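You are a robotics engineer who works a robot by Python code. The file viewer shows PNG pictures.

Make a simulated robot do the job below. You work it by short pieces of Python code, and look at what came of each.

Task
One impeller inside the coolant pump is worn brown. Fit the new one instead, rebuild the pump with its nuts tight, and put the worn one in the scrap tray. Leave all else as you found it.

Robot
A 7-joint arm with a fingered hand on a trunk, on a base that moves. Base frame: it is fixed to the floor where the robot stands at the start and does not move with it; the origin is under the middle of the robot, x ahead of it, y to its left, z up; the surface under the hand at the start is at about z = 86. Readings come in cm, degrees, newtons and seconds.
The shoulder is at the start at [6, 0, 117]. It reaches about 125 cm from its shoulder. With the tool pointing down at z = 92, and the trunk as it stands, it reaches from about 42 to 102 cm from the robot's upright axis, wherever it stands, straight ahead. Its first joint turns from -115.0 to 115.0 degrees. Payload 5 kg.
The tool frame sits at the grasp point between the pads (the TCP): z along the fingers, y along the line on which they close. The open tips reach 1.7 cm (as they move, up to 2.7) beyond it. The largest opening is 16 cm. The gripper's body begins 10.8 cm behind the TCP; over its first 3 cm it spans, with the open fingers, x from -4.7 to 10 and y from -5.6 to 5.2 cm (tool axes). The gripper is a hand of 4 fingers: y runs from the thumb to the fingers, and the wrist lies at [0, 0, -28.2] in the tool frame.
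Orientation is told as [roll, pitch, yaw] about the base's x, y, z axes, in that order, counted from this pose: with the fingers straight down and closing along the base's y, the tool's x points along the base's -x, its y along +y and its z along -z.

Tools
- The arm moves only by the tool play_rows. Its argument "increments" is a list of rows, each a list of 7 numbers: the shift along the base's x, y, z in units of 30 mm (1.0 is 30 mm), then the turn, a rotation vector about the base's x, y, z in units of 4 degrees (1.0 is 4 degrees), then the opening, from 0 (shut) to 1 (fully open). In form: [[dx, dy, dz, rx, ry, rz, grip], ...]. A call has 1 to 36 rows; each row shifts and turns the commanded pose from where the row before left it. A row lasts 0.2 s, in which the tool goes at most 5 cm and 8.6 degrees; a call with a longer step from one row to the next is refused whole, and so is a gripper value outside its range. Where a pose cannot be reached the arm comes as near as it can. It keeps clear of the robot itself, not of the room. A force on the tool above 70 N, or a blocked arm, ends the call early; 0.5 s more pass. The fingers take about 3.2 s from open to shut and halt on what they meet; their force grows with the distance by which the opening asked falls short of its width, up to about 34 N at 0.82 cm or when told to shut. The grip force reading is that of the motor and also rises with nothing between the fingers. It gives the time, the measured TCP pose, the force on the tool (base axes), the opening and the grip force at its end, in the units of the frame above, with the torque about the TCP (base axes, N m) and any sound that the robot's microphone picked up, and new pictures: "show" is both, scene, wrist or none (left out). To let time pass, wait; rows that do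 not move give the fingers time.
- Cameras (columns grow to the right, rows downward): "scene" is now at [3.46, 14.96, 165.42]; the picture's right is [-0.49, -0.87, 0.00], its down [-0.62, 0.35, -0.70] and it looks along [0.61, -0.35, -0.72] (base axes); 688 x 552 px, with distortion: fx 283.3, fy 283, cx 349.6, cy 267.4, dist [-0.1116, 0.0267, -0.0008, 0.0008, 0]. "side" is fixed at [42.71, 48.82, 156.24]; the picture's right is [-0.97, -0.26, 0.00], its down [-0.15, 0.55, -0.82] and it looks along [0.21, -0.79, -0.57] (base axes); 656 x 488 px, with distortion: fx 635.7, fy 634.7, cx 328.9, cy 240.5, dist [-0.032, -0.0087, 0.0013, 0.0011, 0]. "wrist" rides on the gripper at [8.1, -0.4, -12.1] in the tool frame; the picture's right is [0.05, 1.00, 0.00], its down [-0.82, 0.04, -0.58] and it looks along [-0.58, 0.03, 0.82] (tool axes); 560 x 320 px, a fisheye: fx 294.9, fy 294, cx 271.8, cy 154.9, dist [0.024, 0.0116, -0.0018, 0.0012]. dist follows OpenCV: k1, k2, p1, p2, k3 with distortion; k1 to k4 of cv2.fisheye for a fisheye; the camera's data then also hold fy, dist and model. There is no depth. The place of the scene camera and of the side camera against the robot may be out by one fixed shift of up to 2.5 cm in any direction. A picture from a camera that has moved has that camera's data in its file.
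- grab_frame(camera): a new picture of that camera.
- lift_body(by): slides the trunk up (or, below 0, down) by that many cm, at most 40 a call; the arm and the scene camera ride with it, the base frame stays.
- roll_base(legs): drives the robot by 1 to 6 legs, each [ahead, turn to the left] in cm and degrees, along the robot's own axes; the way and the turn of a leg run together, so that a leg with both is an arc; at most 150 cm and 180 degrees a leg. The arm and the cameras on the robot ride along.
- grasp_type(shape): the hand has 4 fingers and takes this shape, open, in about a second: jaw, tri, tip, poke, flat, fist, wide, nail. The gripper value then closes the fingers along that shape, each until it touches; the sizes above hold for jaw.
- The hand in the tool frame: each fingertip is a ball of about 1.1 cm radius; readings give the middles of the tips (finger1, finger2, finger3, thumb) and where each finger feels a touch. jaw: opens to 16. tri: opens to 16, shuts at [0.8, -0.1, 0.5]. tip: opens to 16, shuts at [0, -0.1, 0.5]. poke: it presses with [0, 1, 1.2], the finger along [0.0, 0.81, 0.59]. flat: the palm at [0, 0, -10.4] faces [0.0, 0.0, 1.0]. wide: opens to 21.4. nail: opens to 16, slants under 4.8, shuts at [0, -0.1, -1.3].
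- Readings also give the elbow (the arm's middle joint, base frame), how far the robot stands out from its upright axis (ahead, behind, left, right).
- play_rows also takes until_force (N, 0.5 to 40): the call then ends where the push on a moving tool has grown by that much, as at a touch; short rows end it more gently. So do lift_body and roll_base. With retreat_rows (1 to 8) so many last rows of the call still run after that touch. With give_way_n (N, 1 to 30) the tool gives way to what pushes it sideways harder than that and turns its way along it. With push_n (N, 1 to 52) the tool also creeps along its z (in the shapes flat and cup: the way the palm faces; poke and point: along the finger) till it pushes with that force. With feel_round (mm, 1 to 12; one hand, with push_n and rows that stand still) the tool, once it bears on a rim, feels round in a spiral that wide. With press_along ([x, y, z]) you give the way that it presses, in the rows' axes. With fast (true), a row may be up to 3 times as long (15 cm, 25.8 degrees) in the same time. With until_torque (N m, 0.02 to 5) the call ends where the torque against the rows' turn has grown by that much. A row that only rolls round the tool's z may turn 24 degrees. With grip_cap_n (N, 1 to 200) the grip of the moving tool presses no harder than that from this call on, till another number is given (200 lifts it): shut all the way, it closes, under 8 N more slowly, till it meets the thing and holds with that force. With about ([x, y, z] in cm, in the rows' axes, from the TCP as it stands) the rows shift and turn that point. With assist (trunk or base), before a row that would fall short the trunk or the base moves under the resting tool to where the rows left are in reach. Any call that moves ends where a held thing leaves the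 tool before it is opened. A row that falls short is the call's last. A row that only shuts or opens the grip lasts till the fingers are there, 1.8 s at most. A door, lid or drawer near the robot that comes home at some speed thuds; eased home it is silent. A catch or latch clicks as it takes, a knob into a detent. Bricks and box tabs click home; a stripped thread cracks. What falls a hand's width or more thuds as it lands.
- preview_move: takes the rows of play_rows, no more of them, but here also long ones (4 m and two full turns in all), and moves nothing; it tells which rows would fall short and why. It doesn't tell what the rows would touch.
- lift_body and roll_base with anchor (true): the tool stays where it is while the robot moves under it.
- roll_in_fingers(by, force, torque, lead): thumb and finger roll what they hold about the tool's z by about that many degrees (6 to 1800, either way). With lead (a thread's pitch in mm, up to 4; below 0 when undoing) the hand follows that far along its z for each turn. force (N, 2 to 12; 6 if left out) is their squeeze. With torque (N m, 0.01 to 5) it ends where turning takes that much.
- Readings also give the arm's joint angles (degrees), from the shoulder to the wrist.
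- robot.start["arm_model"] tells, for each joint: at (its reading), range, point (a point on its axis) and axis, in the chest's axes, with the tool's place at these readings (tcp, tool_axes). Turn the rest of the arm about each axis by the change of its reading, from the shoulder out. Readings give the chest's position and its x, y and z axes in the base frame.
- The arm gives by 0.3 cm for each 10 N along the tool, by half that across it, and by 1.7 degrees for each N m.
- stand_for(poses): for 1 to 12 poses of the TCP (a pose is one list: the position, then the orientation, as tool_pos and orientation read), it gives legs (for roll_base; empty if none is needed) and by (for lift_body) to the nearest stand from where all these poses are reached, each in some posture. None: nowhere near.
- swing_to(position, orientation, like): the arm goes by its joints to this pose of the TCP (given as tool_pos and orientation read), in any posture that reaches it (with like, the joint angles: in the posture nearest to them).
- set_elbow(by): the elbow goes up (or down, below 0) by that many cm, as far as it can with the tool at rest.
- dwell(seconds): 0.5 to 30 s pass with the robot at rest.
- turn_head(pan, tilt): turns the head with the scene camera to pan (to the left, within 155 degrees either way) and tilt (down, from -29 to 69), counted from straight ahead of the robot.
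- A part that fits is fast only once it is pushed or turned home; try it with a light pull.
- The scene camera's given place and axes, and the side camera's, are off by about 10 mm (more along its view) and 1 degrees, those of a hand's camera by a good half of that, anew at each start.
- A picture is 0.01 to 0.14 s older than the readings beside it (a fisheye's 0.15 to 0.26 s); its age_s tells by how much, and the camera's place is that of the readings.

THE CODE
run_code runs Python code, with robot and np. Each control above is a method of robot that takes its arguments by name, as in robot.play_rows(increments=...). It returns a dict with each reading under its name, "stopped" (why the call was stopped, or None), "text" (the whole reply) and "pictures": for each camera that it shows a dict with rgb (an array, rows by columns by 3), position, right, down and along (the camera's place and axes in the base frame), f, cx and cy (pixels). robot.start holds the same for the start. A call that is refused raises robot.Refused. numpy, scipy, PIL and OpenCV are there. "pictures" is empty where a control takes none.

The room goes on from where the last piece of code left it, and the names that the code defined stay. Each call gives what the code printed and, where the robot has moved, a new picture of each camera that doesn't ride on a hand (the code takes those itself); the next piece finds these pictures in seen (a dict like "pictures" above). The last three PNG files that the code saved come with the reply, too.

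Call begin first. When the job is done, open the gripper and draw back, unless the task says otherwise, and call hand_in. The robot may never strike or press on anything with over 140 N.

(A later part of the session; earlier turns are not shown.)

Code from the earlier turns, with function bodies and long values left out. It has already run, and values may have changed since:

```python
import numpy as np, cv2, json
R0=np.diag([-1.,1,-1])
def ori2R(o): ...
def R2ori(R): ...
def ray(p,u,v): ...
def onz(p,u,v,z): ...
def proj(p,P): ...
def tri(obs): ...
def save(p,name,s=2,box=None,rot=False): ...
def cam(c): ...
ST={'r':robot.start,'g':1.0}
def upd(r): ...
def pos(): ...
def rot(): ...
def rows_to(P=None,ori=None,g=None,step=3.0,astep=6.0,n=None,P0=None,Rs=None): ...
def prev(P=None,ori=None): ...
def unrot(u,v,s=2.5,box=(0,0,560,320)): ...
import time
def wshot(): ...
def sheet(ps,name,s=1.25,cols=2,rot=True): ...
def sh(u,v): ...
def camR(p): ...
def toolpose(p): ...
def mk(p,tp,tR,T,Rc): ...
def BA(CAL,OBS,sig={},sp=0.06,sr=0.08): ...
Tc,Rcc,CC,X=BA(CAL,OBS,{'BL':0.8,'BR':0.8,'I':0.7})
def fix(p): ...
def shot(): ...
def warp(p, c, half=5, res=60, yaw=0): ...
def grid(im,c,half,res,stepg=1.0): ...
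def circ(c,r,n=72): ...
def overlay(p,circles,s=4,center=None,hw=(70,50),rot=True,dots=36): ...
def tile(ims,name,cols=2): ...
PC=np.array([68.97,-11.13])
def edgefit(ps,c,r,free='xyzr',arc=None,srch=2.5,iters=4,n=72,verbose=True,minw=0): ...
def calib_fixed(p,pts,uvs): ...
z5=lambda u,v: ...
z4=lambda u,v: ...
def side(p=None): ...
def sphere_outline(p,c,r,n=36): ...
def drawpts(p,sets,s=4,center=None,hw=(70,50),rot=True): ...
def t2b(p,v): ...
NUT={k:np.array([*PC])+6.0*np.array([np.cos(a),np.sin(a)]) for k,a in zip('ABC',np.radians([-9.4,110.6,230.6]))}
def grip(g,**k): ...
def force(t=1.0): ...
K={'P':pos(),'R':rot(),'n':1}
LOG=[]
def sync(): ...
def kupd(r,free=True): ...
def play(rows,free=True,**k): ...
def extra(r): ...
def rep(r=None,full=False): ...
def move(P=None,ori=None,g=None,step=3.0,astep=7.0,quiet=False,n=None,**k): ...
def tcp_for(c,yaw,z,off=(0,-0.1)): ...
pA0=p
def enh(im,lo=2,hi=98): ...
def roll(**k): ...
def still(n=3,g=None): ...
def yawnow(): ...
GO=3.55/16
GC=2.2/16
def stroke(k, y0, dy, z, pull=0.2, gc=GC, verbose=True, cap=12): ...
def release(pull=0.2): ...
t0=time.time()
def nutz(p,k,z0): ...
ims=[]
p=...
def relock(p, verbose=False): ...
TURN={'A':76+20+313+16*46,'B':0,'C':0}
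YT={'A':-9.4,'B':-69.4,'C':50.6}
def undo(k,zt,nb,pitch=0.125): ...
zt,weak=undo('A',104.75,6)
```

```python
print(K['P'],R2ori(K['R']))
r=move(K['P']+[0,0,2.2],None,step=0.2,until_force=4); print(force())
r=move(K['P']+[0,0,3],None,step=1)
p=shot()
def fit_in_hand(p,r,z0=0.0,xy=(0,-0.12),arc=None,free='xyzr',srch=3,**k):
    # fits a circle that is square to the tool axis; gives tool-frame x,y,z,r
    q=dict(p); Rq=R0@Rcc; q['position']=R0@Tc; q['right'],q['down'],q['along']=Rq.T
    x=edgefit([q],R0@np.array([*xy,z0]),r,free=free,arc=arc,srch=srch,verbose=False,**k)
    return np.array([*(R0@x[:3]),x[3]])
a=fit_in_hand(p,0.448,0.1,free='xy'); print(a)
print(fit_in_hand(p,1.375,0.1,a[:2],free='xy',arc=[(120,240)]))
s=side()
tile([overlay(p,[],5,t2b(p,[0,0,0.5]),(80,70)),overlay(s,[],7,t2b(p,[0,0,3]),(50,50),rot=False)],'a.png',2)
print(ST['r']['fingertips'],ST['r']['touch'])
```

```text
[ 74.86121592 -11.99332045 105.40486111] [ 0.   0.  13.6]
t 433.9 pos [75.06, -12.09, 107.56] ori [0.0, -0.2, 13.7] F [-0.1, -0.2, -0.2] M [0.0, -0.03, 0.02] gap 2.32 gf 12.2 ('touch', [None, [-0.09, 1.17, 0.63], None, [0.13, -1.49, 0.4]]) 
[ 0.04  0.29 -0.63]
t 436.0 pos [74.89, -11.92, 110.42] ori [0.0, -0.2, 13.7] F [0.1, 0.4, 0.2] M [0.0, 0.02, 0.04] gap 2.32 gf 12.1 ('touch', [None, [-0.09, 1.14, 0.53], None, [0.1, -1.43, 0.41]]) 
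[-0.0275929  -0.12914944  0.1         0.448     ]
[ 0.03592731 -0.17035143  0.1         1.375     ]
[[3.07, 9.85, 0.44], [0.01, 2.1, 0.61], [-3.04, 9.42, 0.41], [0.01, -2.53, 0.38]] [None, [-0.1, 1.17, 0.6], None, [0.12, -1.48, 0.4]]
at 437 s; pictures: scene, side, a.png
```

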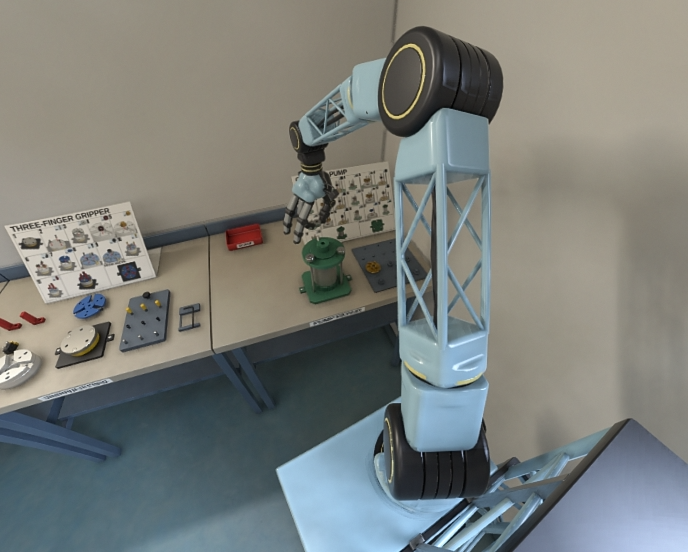

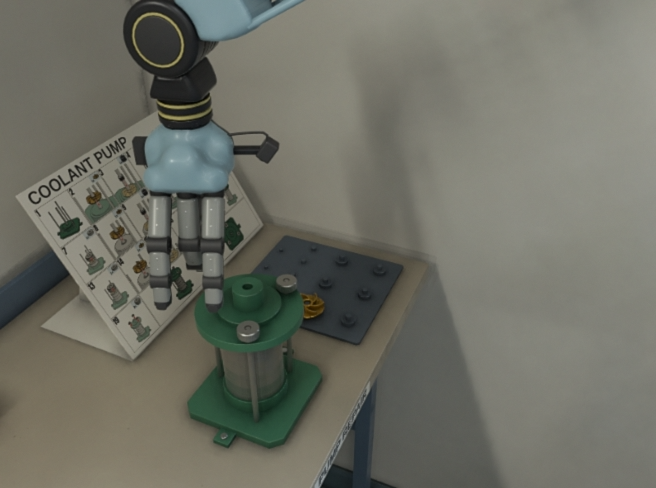

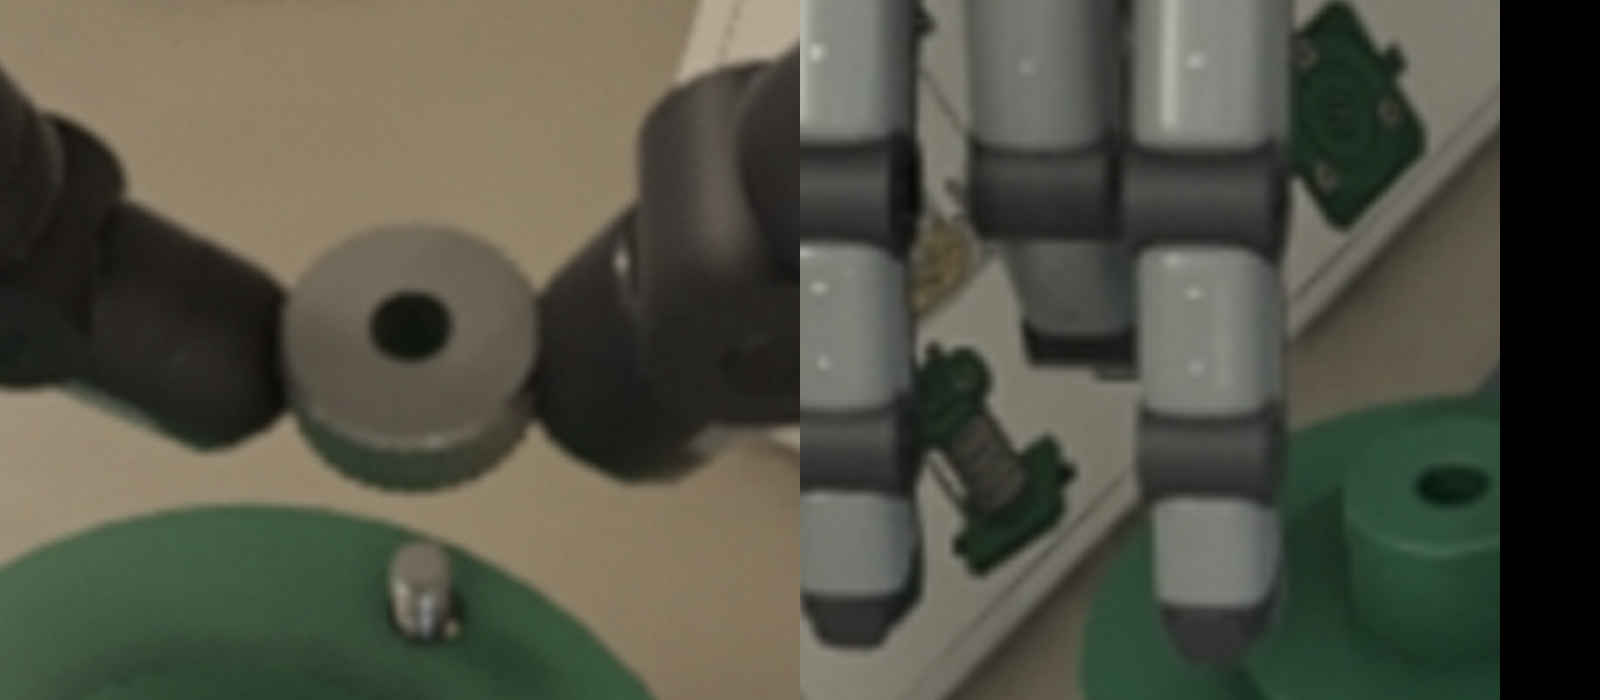

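```python
NUTOFF={'A':(0.0,-0.15)}
move([75,-14,112],[0,0,-9.4],quiet=True)
move([74,-37,110],[0,0,-9.4],quiet=True)
move([74,-37,94],[0,0,-9.4],quiet=True); m1=shot()
move([79,-36,93],[0,0,-9.4],quiet=True); m2=shot()
move([72,-40,96],[0,0,-9.4],quiet=True); m3=shot()
sheet([m1,m2,m3],'a.png',1.4,2)
c=[75.5,-39,87.0]
tile([enh(grid(warp(q,c,9,40),c,9,40),1,90) for q in (m1,m2,m3,CC[1])],'b.png')
```

```text
at 447 s; pictures: scene, side, a.png, b.png
```

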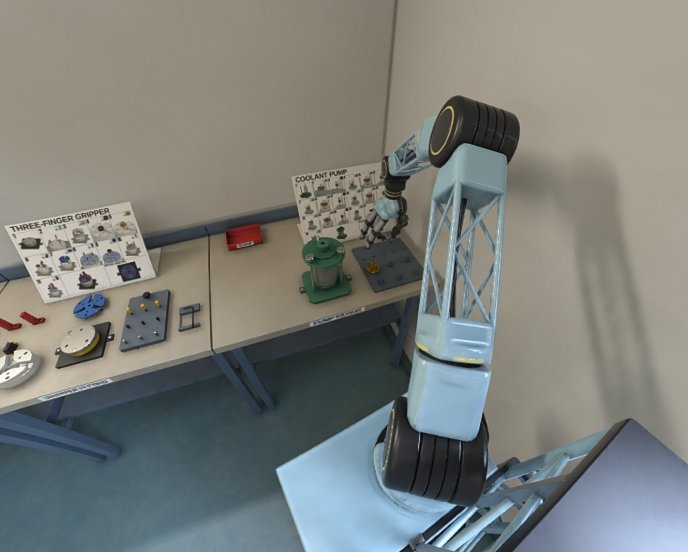

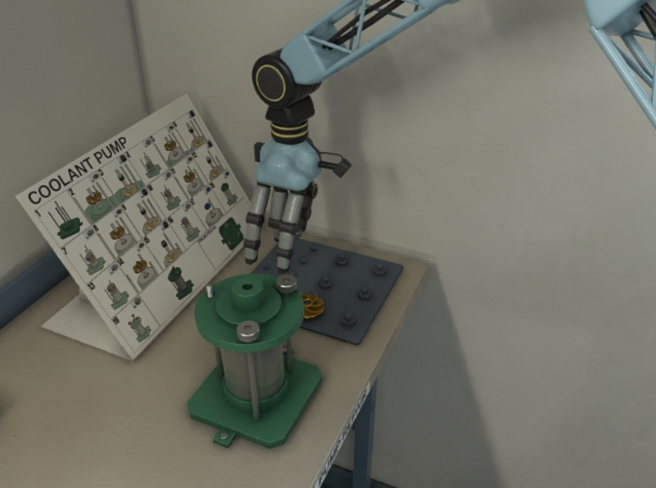

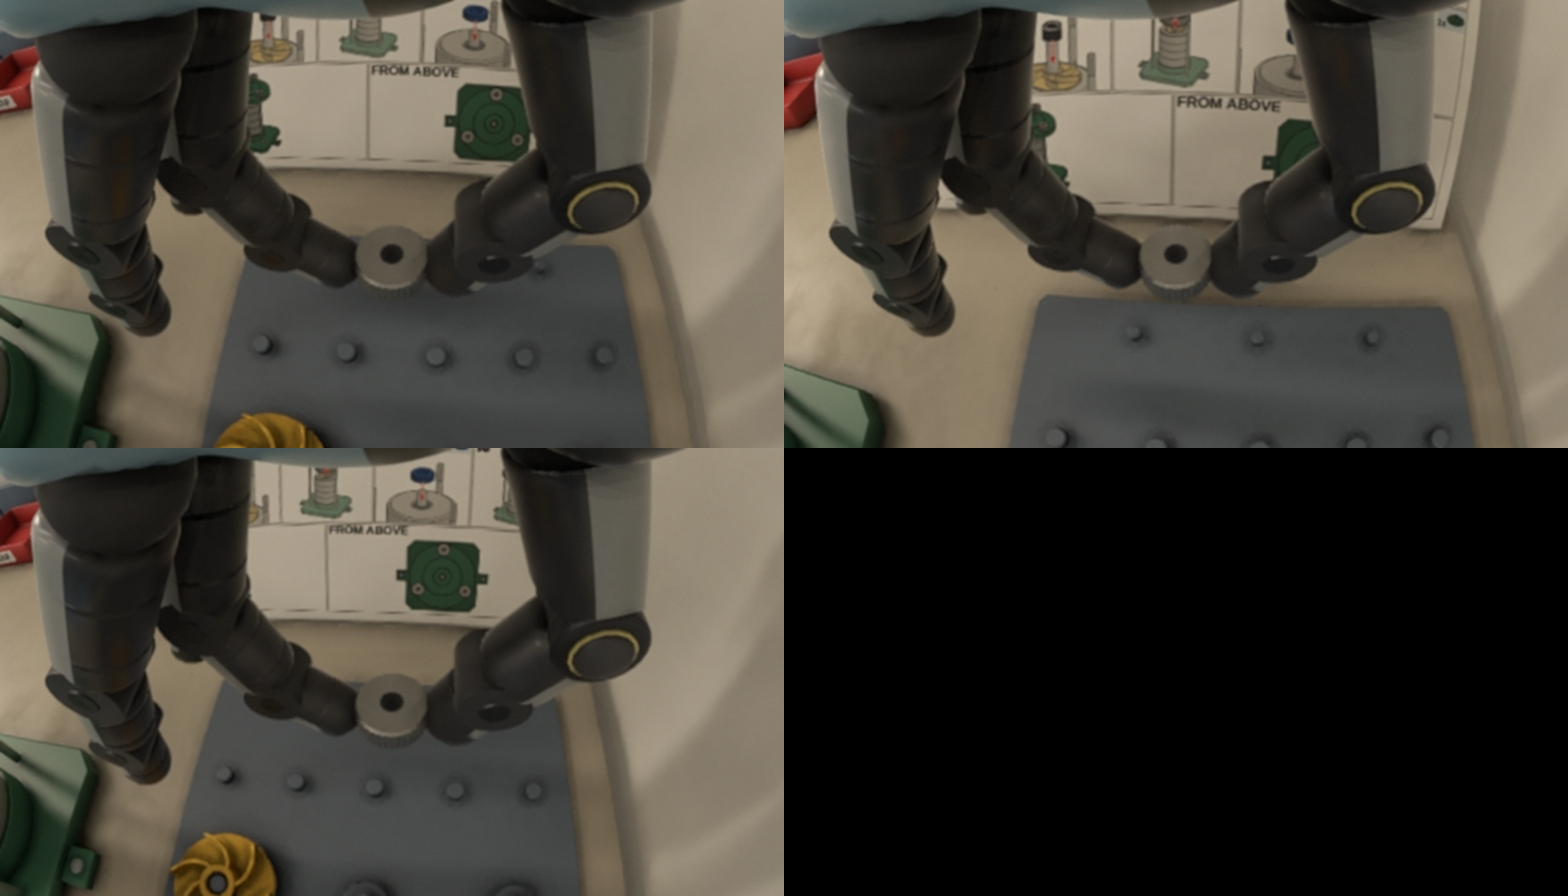

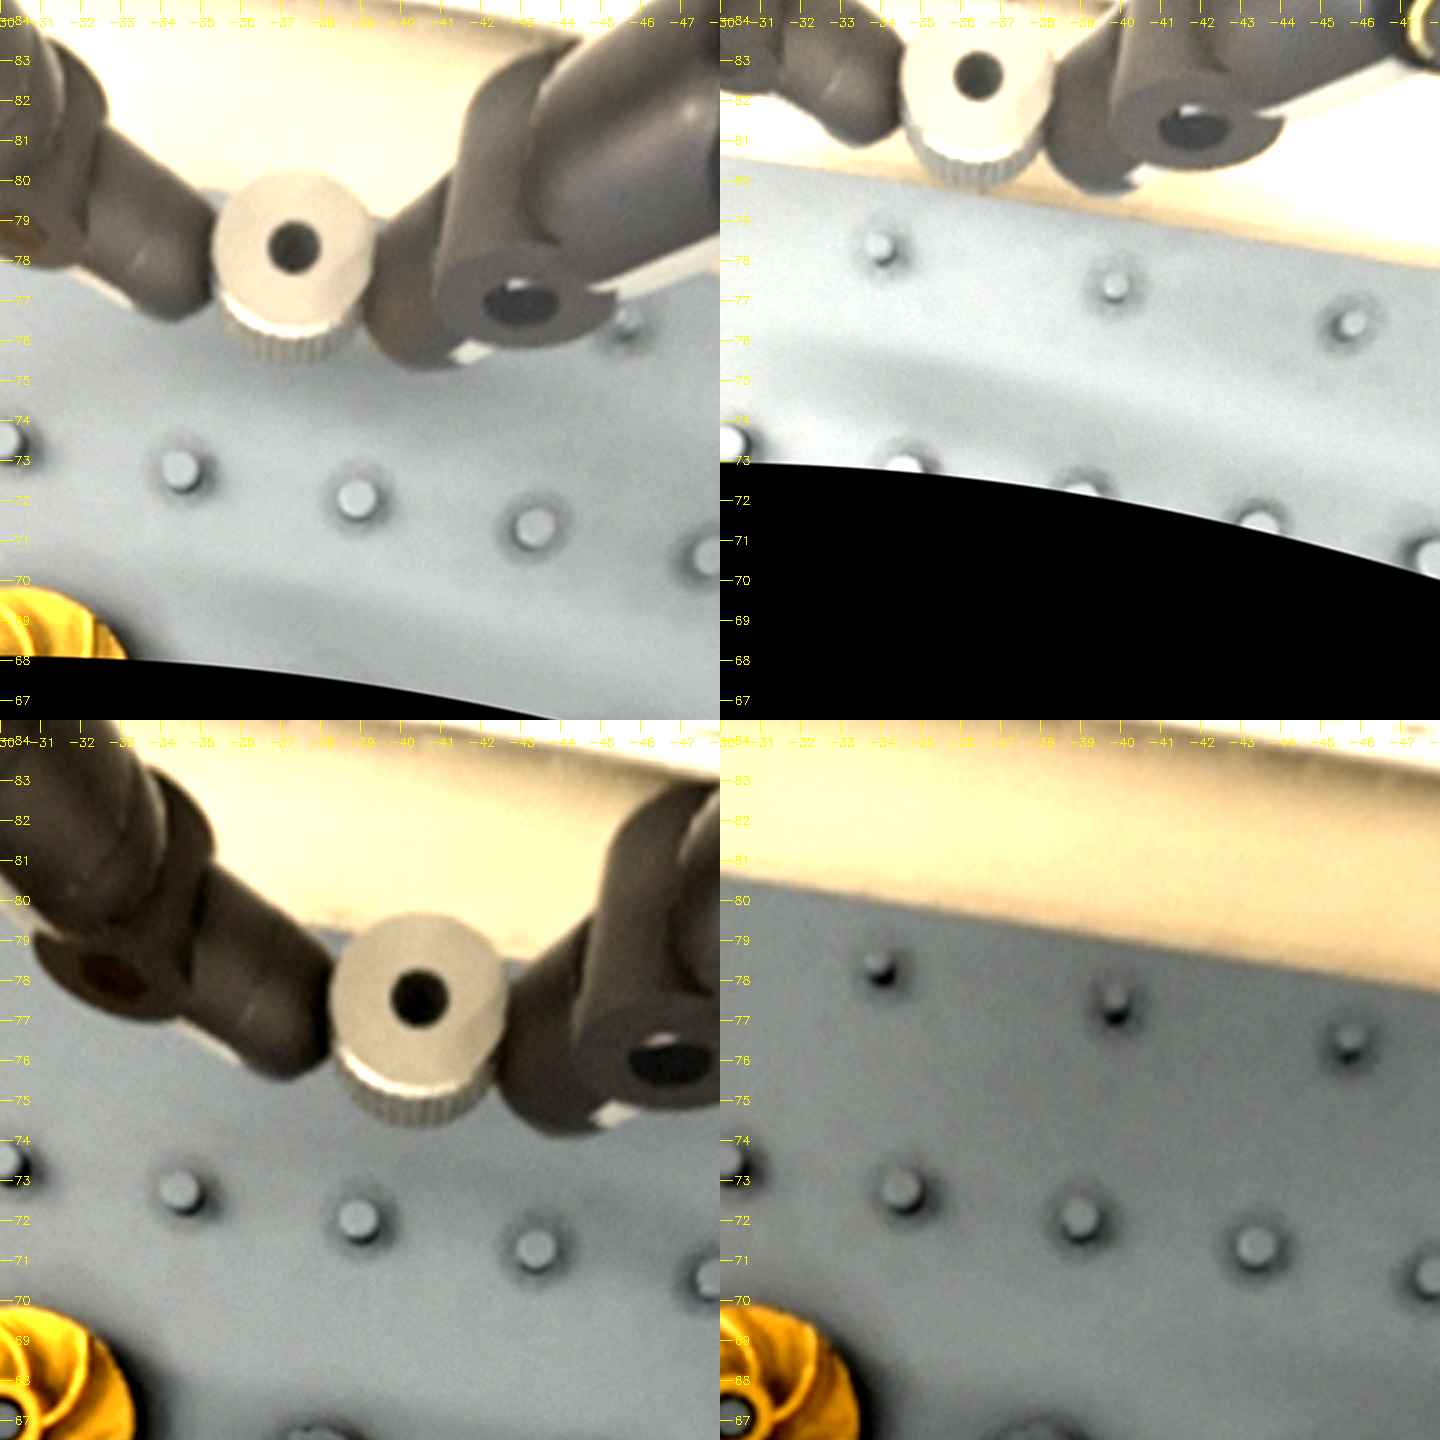

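```python
NP={1:np.array([78.35,-33.95]),2:np.array([77.40,-39.87]),3:np.array([76.42,-45.78])}
SP={1:np.array([73.45,-30.15]),2:np.array([72.74,-34.53]),3:np.array([72.02,-38.95]),4:np.array([71.30,-43.38])}
def descend(z,thr=2.5,step=0.1,**k):
    P=K['P'].copy(); P[2]=z
    r=move(P,None,step=step,until_force=thr,quiet=True,**k); F=force(0.6); print('  at',ST['r']['tool_pos'],'F',F,'touch',ST['r'].get('touch'))
    return r,F
move(tcp_for(NP[2],-9.4,92,NUTOFF['A']),[0,0,-9.4],quiet=True)
move(tcp_for(NP[2],-9.4,90,NUTOFF['A']),[0,0,-9.4],quiet=True)
move(tcp_for(NP[2],-9.4,89.3,NUTOFF['A']),[0,0,-9.4])
r,F=descend(88.0)
p=shot(); print(fit_in_hand(p,0.448,0.1,free='xy'))
tile([overlay(p,[],5,t2b(p,[0,0,0.5]),(100,70))],'a.png',1)
```

```text
t 448.9 pos [77.35, -39.73, 89.33] ori [0.1, 0.1, -9.6] F [-0.6, 0.3, -0.3] M [-0.04, 0.0, 0.01] gap 2.24 gf 12.3 ('touch', [None, [-0.03, 1.25, 0.61], None, [0.1, -1.49, 0.37]]) 
t 451.8 pos [77.51, -39.83, 88.46] ori [0.0, 0.1, -9.6] F [-0.5, -0.2, 0.7] M [-0.03, -0.02, 0.02] gap 2.24 gf 12.6 ('touch', [None, [-0.08, 1.22, 0.6], None, [0.08, -1.52, 0.58]]) stopped in row 12: the force on the tool changed by as much as was asked; the commanded pose now lies on the row's line, as far along as the tool got
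  at [77.51, -39.83, 88.46] F [-0.13  0.61  0.94] touch [None, [-0.05, 1.13, 0.66], None, [0.05, -1.57, 0.59]]
[-0.00437107 -0.13723341  0.1         0.448     ]
at 453 s; pictures: scene, side, a.png
```

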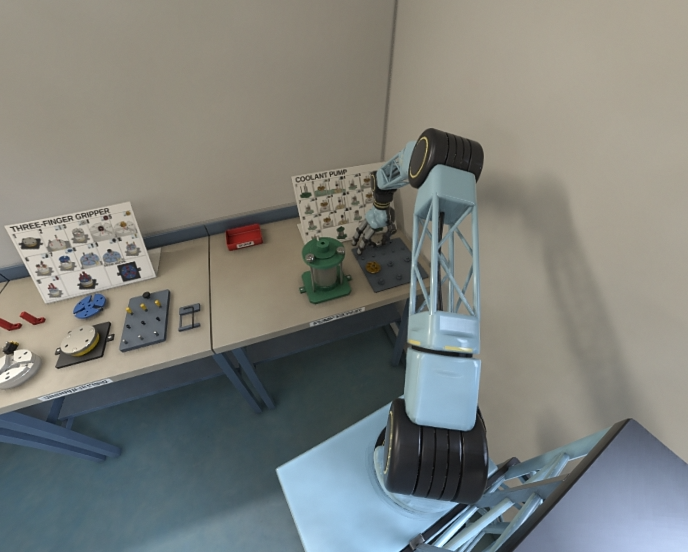

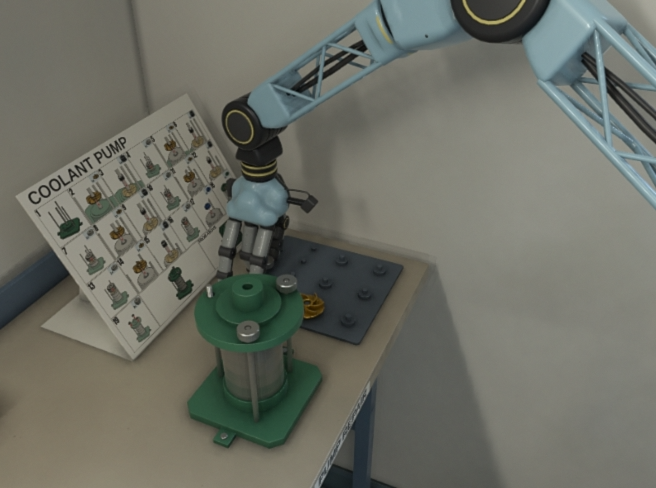

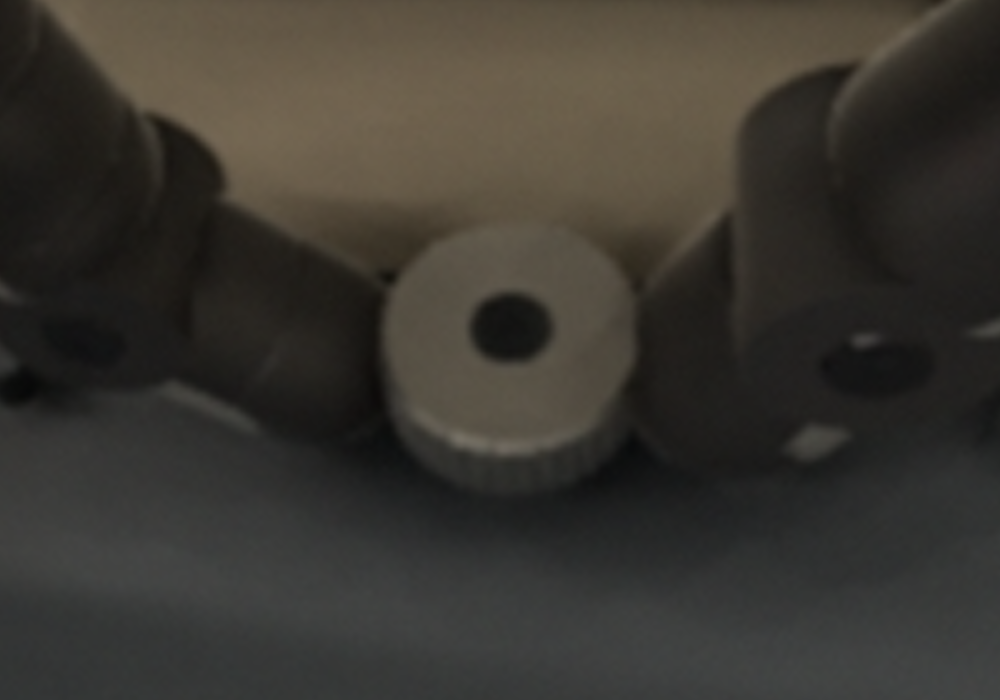

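```python
r=grip(GO); rep(r)
move(K['P']+[0,0,3],None,step=0.8,quiet=True)
p=shot()
print(edgefit([p],[*NP[2],88.15],0.448,free='xy'),edgefit([p],[*NP[2],88.15],1.375,free='xyz',arc=[(90,270)]))
tile([overlay(p,[([*NP[2],88.15],1.375)],5,[*NP[2],88],(100,70))],'a.png',1)
move(K['P']+[-2,0,20],None,quiet=True)
```

```text
t 456.8 pos [77.5, -39.84, 88.45] ori [0.0, 0.1, -9.6] F [0.1, -0.17, -0.03] M [0.0, -0.01, 0.03] gap 3.73 gf 0.1 ('touch', [None, None, None, [-0.15, -3.44, 1.99]]) 
circle [ 77.515 -39.848  88.15    0.448] med 0.75 n 72
circle [ 77.267 -39.826  88.38    1.375] med 0.1 n 68
[ 77.51472068 -39.84821811  88.15         0.448     ] [ 77.26725158 -39.82571046  88.37965551   1.375     ]
at 461 s; pictures: scene, side, a.png
```

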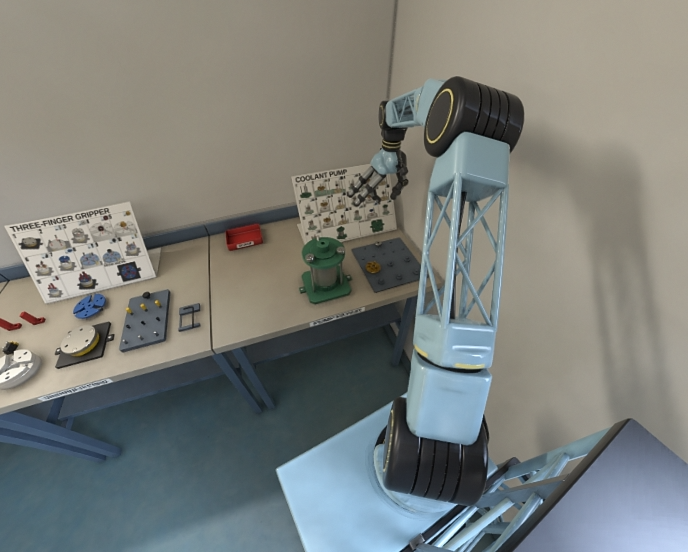

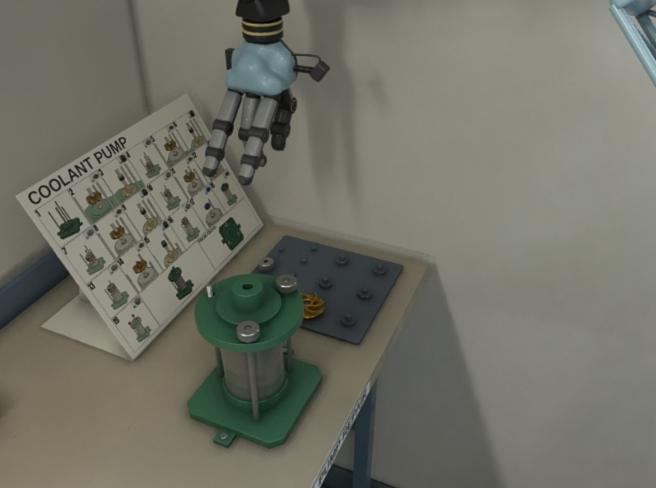

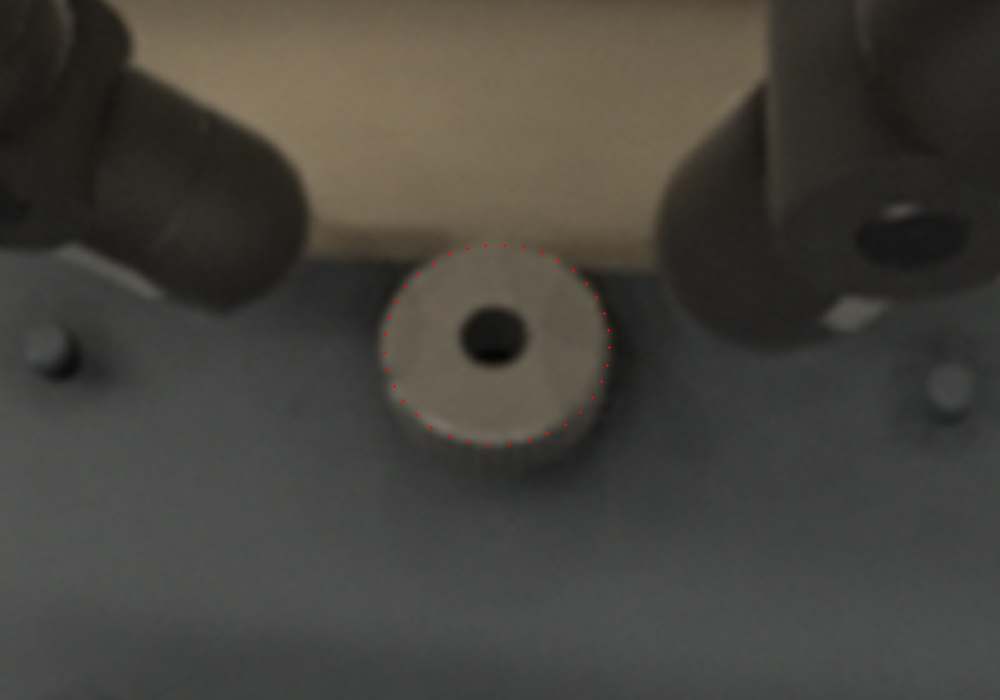

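```python
def approach_nut(k,yaw,z=104.92):
    move(tcp_for(NUT[k],yaw,111,(0,-0.12)),[0,0,yaw],quiet=True)
    move(tcp_for(NUT[k],yaw,108,(0,-0.12)),[0,0,yaw],quiet=True)
    move(tcp_for(NUT[k],yaw,106.9,(0,-0.12)),[0,0,yaw],quiet=True)
    p=shot(); x=edgefit([p],[*NUT[k],104.45],0.448,free='xy',srch=2); print('K',K['P'].round(2),'meas',p['tp2'].round(2))
    move(tcp_for(NUT[k],yaw,z+0.3,(0,-0.12)),[0,0,yaw],step=0.5,quiet=True)
    move(tcp_for(NUT[k],yaw,z,(0,-0.12)),[0,0,yaw],step=0.15)
    return p
move([70,-25,113],[0,0,10],quiet=True)
pC=approach_nut('C',YT['C']-18)
print(force(),ST['r']['joint angles'])
r=play([[0,0,0,0,0,0,0]]+still(4,0),grip_cap_n=25); rep(r)
for i in range(10):
    r=play([[0,0,0,0,0,0.5,0]]+still(3,0),free=False); print(r['orientation'],r['mean force'],r['moment'],r['finger_gap'],r['fingertips'][1],r['fingertips'][3],extra(r))
p=shot()
tile([overlay(q,[([*NUT['C'],104.45],1.38)],5,[*NUT['C'],104.4],(120,70)) for q in (pC,p)],'a.png',1)
```

```text
circle [ 65.177 -15.822 104.45    0.448] med 0.1 n 72
K [ 65.09 -15.68 106.89] meas [ 65.06 -15.69 106.89]
t 468.4 pos [65.13, -15.58, 104.77] ori [-0.1, -0.2, 32.6] F [0.2, -0.3, 0.1] M [0.0, 0.0, 0.0] gap 3.71 gf 0.1  
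[-0.29  0.03  0.05] [39.1, 26.5, 30.5, 108.7, -17.4, 49.1, -122.5]
t 471.7 pos [65.14, -15.61, 104.75] ori [-0.1, -0.2, 32.7] F [0.21, -0.26, 0.17] M [0.07, 0.03, 0.04] gap 2.26 gf 25.6 ('touch', [None, [0.04, 1.16, 0.54], None, [-0.07, -1.48, 0.44]]) 
[0.0, -0.3, 34.6] [-0.03, 0.16, -0.19] [0.04, 0.04, -0.02] 2.25 [0.05, 1.86, 0.6] [0.0, -2.36, 0.46] 
[0.0, 0.1, 36.7] [-0.75, 0.59, -0.14] [0.04, 0.03, -0.05] 2.25 [0.05, 1.86, 0.6] [0.0, -2.36, 0.46] 
[0.0, 0.1, 38.6] [-0.79, -0.03, -0.2] [-0.01, 0.02, -0.05] 2.25 [0.05, 1.86, 0.6] [0.0, -2.36, 0.46] 
[0.2, 0.1, 40.5] [-1.1, -0.06, 0.16] [0.02, 0.01, -0.02] 2.25 [0.05, 1.86, 0.6] [0.0, -2.36, 0.46] 
[0.3, 0.1, 42.6] [-1.0, -0.24, -0.16] [0.06, 0.01, -0.02] 2.25 [0.05, 1.86, 0.6] [0.0, -2.36, 0.46] 
[0.2, 0.1, 44.5] [-1.16, 0.02, 0.07] [0.04, 0.02, 0.01] 2.25 [0.05, 1.86, 0.6] [0.0, -2.36, 0.46] 
[0.1, 0.0, 46.5] [-0.52, 0.18, -0.01] [0.0, 0.02, -0.04] 2.25 [0.05, 1.86, 0.6] [0.0, -2.36, 0.46] 
[0.2, 0.0, 48.7] [-1.19, 0.4, 0.04] [-0.01, 0.03, -0.04] 2.25 [0.05, 1.86, 0.6] [0.0, -2.36, 0.46] 
[0.4, 0.0, 50.7] [-0.64, 0.66, 0.0] [0.02, 0.07, -0.05] 2.25 [0.05, 1.86, 0.6] [0.0, -2.36, 0.46] 
[0.3, -0.1, 52.7] [-1.01, -0.19, -0.29] [0.02, 0.05, -0.02] 2.25 [0.05, 1.86, 0.6] [0.0, -2.36, 0.46]
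at 482 s; pictures: scene, side, a.png
```

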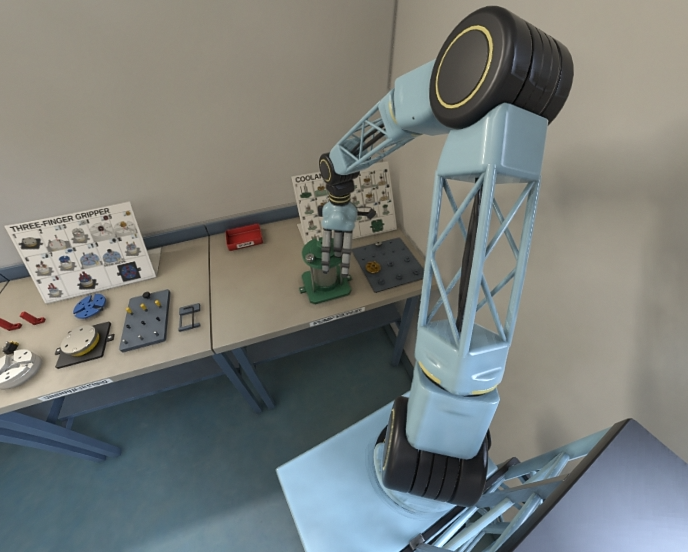

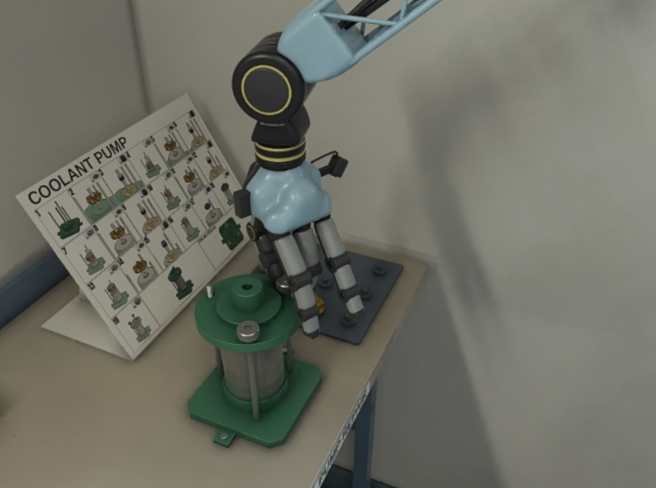

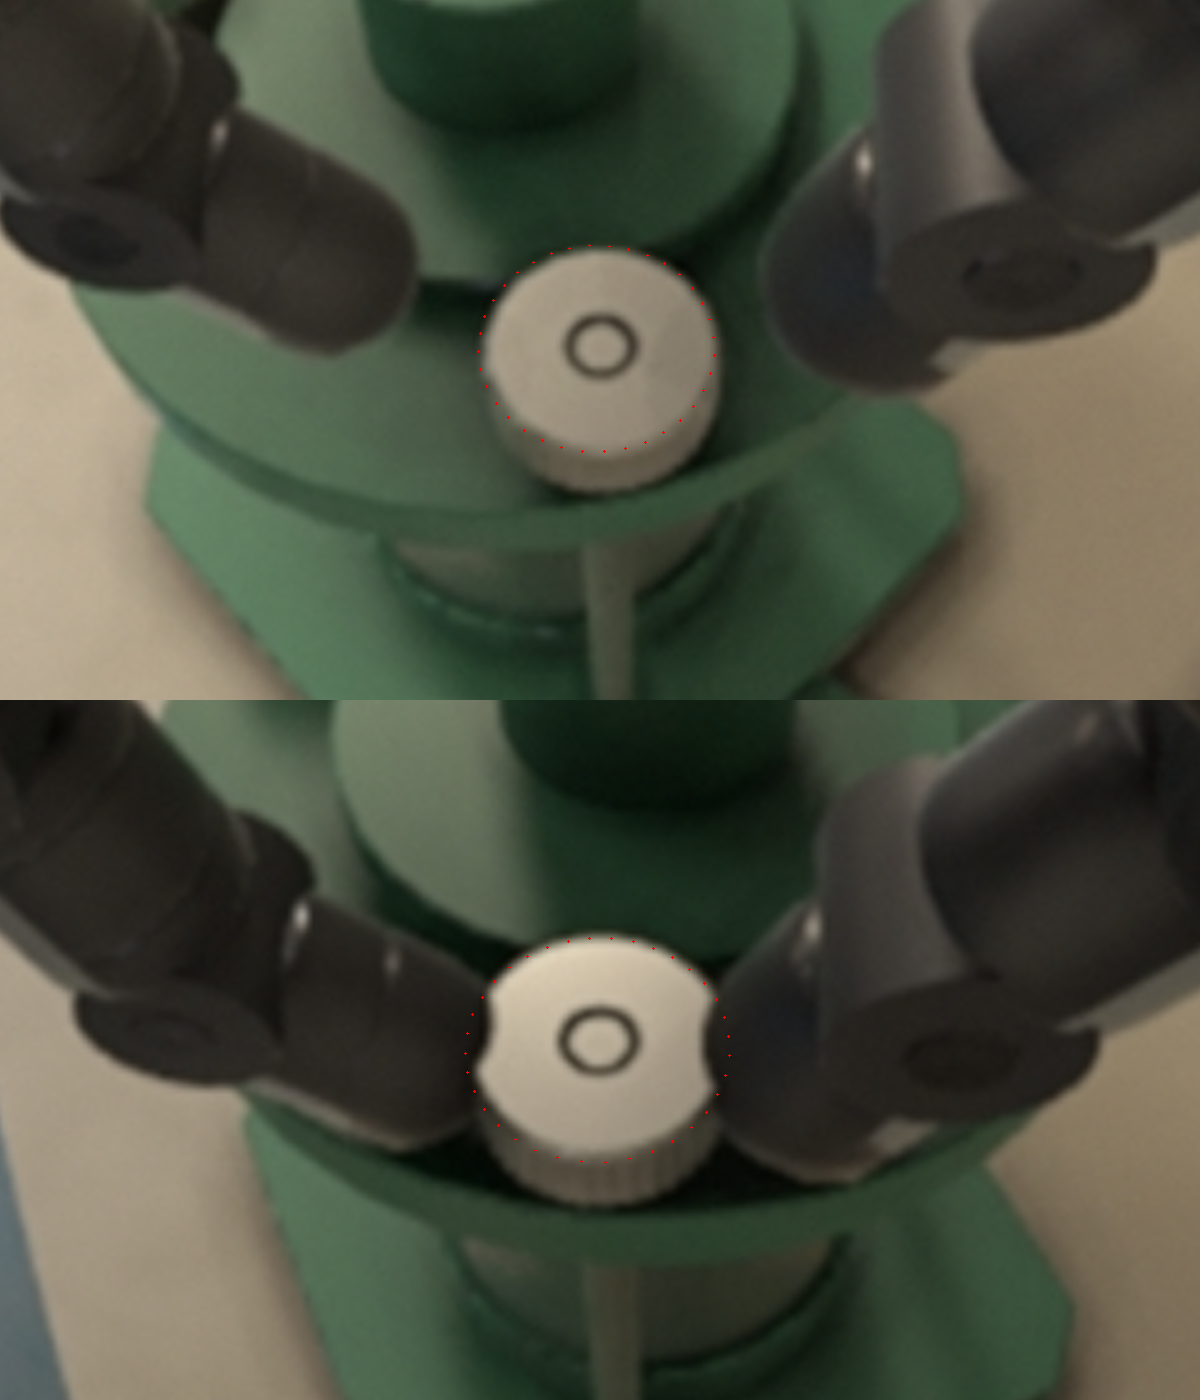

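```python
play([[0,0,0,0,0,0,GO]]); TURN['C']=20
def undo(k,zt,nb,pitch=0.125,free_after=1000):
    ims=[]; weak=False
    for j in range(nb):
        for i in range(4):
            z=max(104.88,zt+0.05); h=23
            chk=TURN[k]>free_after
            r=stroke(k,YT[k]-h,2*h,z,gc=0.0,verbose=False,pull=0.2 if chk else 0.03); TURN[k]+=2*h
            print('(%.2f %.1f %.2f)'%(r['finger_gap'],r['mean force'][2],r['moment'][2]),extra(r),end=' ')
            if not chk: release(0.03)
            elif r['mean force'][2]>-1.2:
                r=play([[0,0,0.2/3,0,0,0,0]]+still(5,0),free=False); print('more pull',r['mean force'],r['finger_gap'])
                if r['mean force'][2]>-1.2: weak=True; break
                release(0.4)
            else: release()
            zt+=pitch*2*h/360
        p=shot(); zs=nutz(p,k,zt); print('turn',TURN[k],'zt %.2f'%zt,zs); zt=0.7*zt+0.3*zs[0]
        ims.append(overlay(p,[([*NUT[k],zt],1.38)],4,[*NUT[k],zt-0.3],(60,55)))
        if weak: break
    tile(ims,'a.png',3)
    return zt,weak
t0=time.time()
zt,weak=undo('C',104.46,9); print(time.time()-t0)
```

```text
(2.38 -0.0 -0.02)  (2.57 0.1 -0.05)  (2.46 -0.3 -0.03)  (2.35 0.1 -0.02)  turn 204 zt 104.52 [104.46 104.43]
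(2.35 0.6 -0.01)  Traceback (most recent call last):
  File "code29", line 24, in <module>
    zt,weak=undo('C',104.46,9); print(time.time()-t0)
            ~~~~^^^^^^^^^^^^^^
  File "code29", line 10, in undo
    print('(%.2f %.1f %.2f)'%(r['finger_gap'],r['mean force'][2],r['moment'][2]),extra(r),end=' ')
                                              ~^^^^^^^^^^^^^^
KeyError: 'mean force'
at 525 s; pictures: scene, side
```

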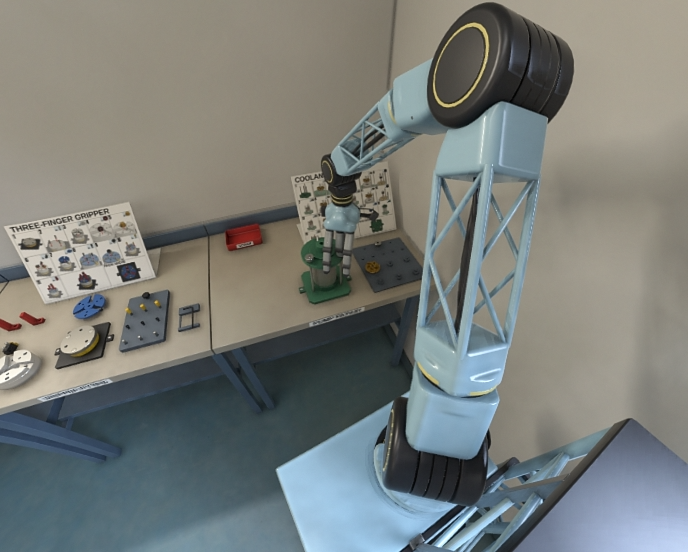

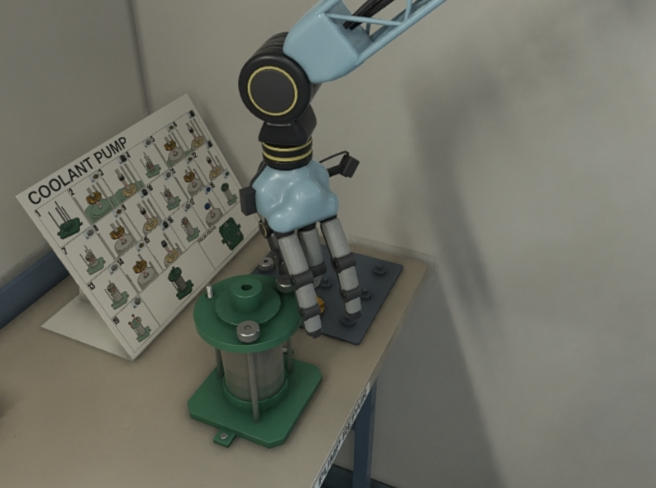

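```python
rep(None,True)
p=shot()
tile([overlay(p,[([*NUT['C'],104.5],1.38)],5,[*NUT['C'],104.4],(120,70))],'a.png',1)
print(np.round(LOG[-12:],2))
```

```text
clock: 524.7
tool_pos: [64.2, -16.81, 104.67]
orientation: [0.0, 1.2, 47.1]
wrist_force: [-6.6, -7.0, 0.1]
moment: [-0.09, 0.03, -0.05]
finger_gap: 2.03
grip_force: 12.0
shape: tip
fingertips: [[2.96, 9.38, 0.3], [0.0, 1.62, 0.48], [-2.97, 9.62, 0.38], [-0.01, -2.12, 0.34]]
touch: [-, [-0.35, 1.05, 0.54], -, [-0.63, -1.73, 0.96]]
joint angles: [41.5, 27.2, 33.1, 108.8, -20.4, 50.4, -135.0]
elbow: [26.88, -15.62, 159.76]
joints allow a turn about the tool's z of: [360.0, -70.0]
trunk travel left (down, up): [-52.4, 46.6]
robot x, y, heading: [-0.05, 0.14, -0.0]
stands out: [71.1, 31.0, 35.0, 35.0]
chest position: [-0.01, -0.03, 116.93]
chest axes: [[1.0, -0.0007, 0.0003], [0.0007, 1.0, 0.0011], [-0.0003, -0.0011, 1.0]]
head pan, tilt: [-29.7, 45.7]
stopped in row 5: the held thing left the tool; the commanded pose is now the measured one
[[ 4.960e+02  2.000e-02 -8.000e-02  2.000e-02 -2.600e-01  1.800e-01
   2.000e-01]
 [ 4.977e+02  3.000e-02 -5.000e-02  9.000e-02 -2.600e-01  1.800e-01
   2.000e-01]
 [ 4.994e+02  1.100e-01 -5.000e-02  2.000e-02  9.000e-02  5.000e-02
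   1.000e-01]
 [ 5.034e+02  1.000e-02 -1.000e-02 -1.000e-01 -2.900e-01  8.000e-02
  -1.000e-01]
 [ 5.051e+02  2.000e-02  0.000e+00 -8.000e-02 -2.900e-01  8.000e-02
   0.000e+00]
 [ 5.068e+02 -3.000e-02 -5.000e-02 -1.100e-01 -1.300e-01  4.000e-02
  -1.000e-01]
 [ 5.102e+02  4.000e-02 -1.300e-01 -1.400e-01 -1.600e-01  1.500e-01
   1.000e-01]
 [ 5.119e+02  5.000e-02 -1.300e-01 -1.200e-01 -1.900e-01  6.000e-02
   0.000e+00]
 [ 5.147e+02  9.000e-02 -2.000e-02  2.000e-02  4.000e-02  1.400e-01
   2.000e-01]
 [ 5.187e+02 -3.000e-02 -8.000e-02 -2.000e-02  2.200e-01  4.000e-02
   0.000e+00]
 [ 5.204e+02 -1.000e-02 -8.000e-02 -0.000e+00  2.200e-01  4.000e-02
   0.000e+00]
 [ 5.221e+02 -7.000e-02 -1.200e-01 -2.000e-02  3.500e-01  1.900e-01
  -1.000e-01]]
at 526 s; pictures: scene, side, a.png
```

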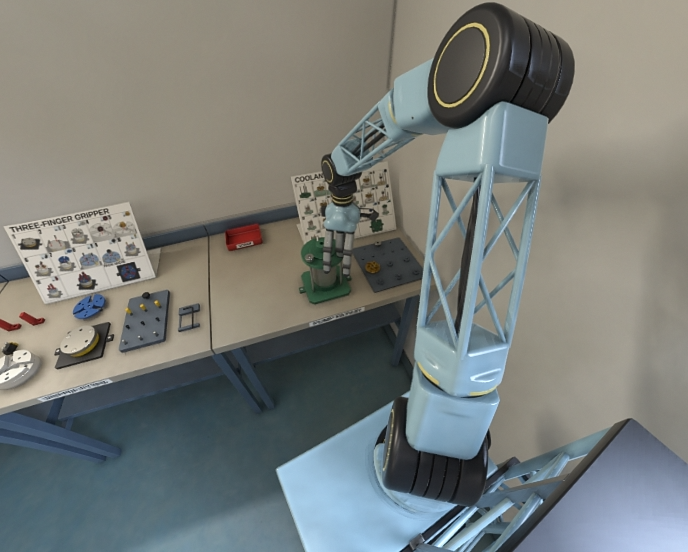

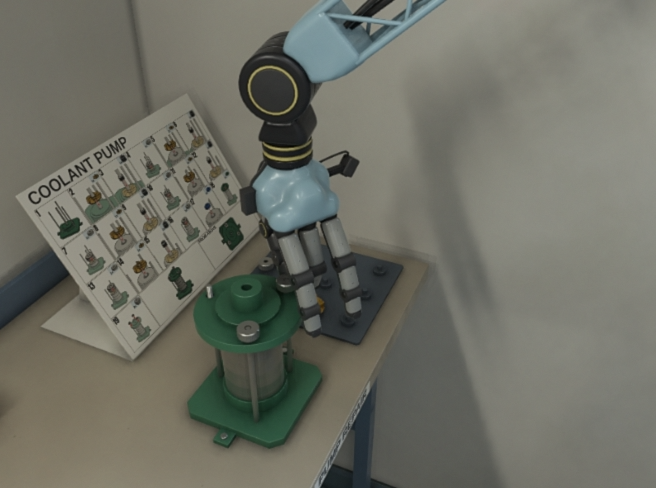

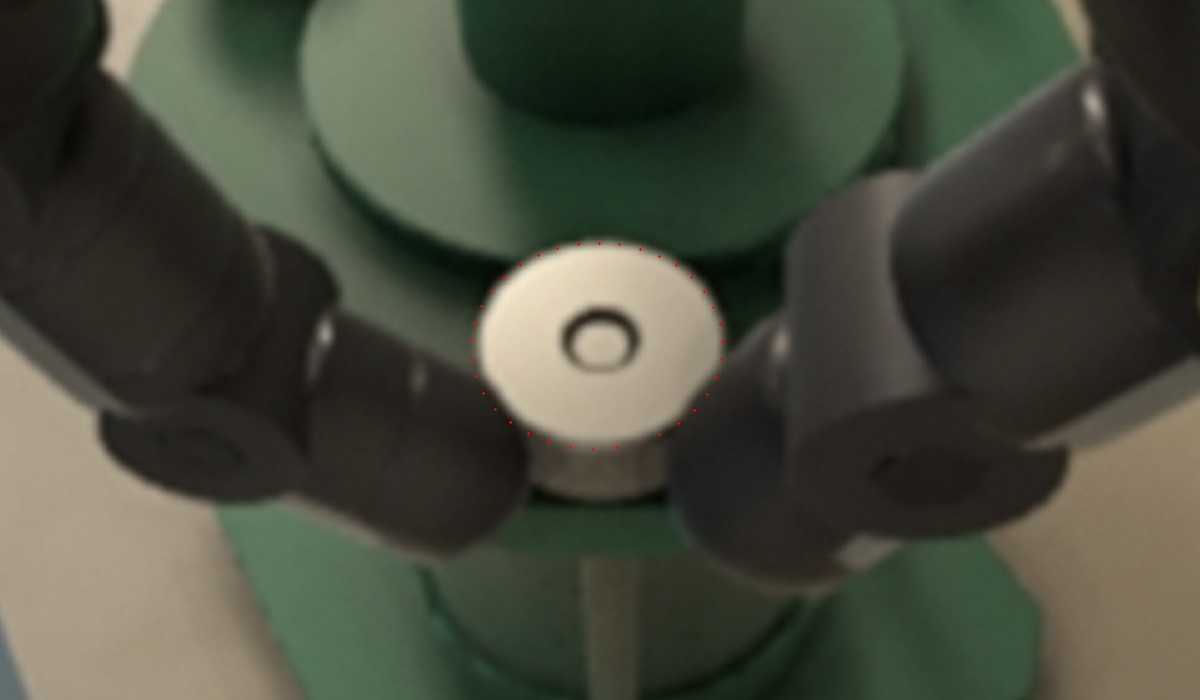

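```python
r=grip(GO); sync(); rep(r)
move(K['P']+[0,0,6],None,step=1,quiet=True)
YT['C']=-129.4
move([66,-14,111],[0,0,-40],quiet=True)
pC=approach_nut('C',YT['C']-23,104.95)
print(ST['r']['joint angles'])
def mf(r): return r['mean force'] if 'mean force' in r else r['wrist_force']
def stroke(k,y0,dy,z,pull=0.2,gc=0.0,verbose=True,cap=12,astep=4.7,**kw):
    rows=rows_to(tcp_for(NUT[k],y0,z,(0,-0.12)),[0,0,y0],GO,astep=8.0,P0=K['P'],Rs=K['R'])
    play(rows+still(1,GO))
    r=play([[0,0,0,0,0,0,gc]]+still(2,gc),grip_cap_n=cap); ST['F0']=mf(r)
    rows=rows_to(tcp_for(NUT[k],y0+dy,z+pull,(0,-0.12)),[0,0,y0+dy],gc,astep=astep,P0=K['P'],Rs=K['R'])
    r=play(rows+still(4,gc),free=False,**kw)
    return r
def undo(k,zt,nb,pitch=0.125,free_after=1000):
    ims=[]; weak=False
    for j in range(nb):
        for i in range(4):
            z=max(104.88,zt+0.05); h=23
            chk=TURN[k]>free_after
            r=stroke(k,YT[k]-h,2*h,z,pull=0.2 if chk else 0.03,cap=14); TURN[k]+=2*h
            print('(%.2f %s %.2f)'%(r['finger_gap'],np.round(mf(r),1),r['moment'][2]),extra(r),end=' ')
            if extra(r): tile(ims+[shot()['rgb'][::-1,::-1]],'a.png',3); return zt,None
            if not chk: release(0.03)
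            elif mf(r)[2]>-1.2:
                r=play([[0,0,0.2/3,0,0,0,0]]+still(5,0),free=False); print('more pull',mf(r),r['finger_gap'])
                if mf(r)[2]>-1.2: weak=True; break
                release(0.4)
            else: release()
            zt+=pitch*2*h/360
        p=shot(); zs=nutz(p,k,zt); print('turn',TURN[k],'zt %.2f'%zt,zs); zt=0.7*zt+0.3*zs[0]
        ims.append(overlay(p,[([*NUT[k],zt],1.38)],4,[*NUT[k],zt-0.3],(60,55)))
        if weak: break
    tile(ims,'a.png',3)
    return zt,weak
zt,weak=undo('C',104.53,8); print(zt,weak)
```

```text
t 529.2 pos [64.25, -16.71, 104.71] ori [0.1, 1.2, 47.4] F [0.03, 0.23, -0.01] M [-0.02, 0.02, -0.05] gap 3.77 gf 0.0  
circle [ 65.137 -15.803 104.45    0.448] med 0.09 n 72
K [ 65.24 -15.84 106.9 ] meas [ 65.32 -15.77 106.88]
t 542.1 pos [65.35, -15.76, 105.01] ori [0.0, 0.0, -152.2] F [-0.6, 0.3, -0.1] M [-0.01, 0.05, 0.05] gap 3.77 gf 0.0  
[11.9, 24.0, -3.7, 108.1, 2.1, 48.0, 45.5]
(2.44 [-0.5  0.3  0.4] -0.02)  (2.56 [-2.6 -3.2  0.1] 0.01)  (2.25 [-1.9  0.5  0.2] -0.04)  (2.37 [-1.  -0.   0.2] -0.04)  turn 480 zt 104.59 [104.58 104.54]
(2.48 [-1.8 -3.1  0.4] -0.05)  (2.46 [-0.3 -0.2  1. ] 0.00)  (2.32 [-1.6 -1.6  3.1] -0.05)  (0.13 [-12.8 -10.    2.2] 0.09) stops so far: 1, the hardest at 70 N | stopped in row 6: the force on the tool passed its limit at 70 N (the readings are from after the stop); the commanded pose is now the measured one 104.63763888888884 None
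at 606 s; hardest force stop 70 N; pictures: scene, side, a.png
```

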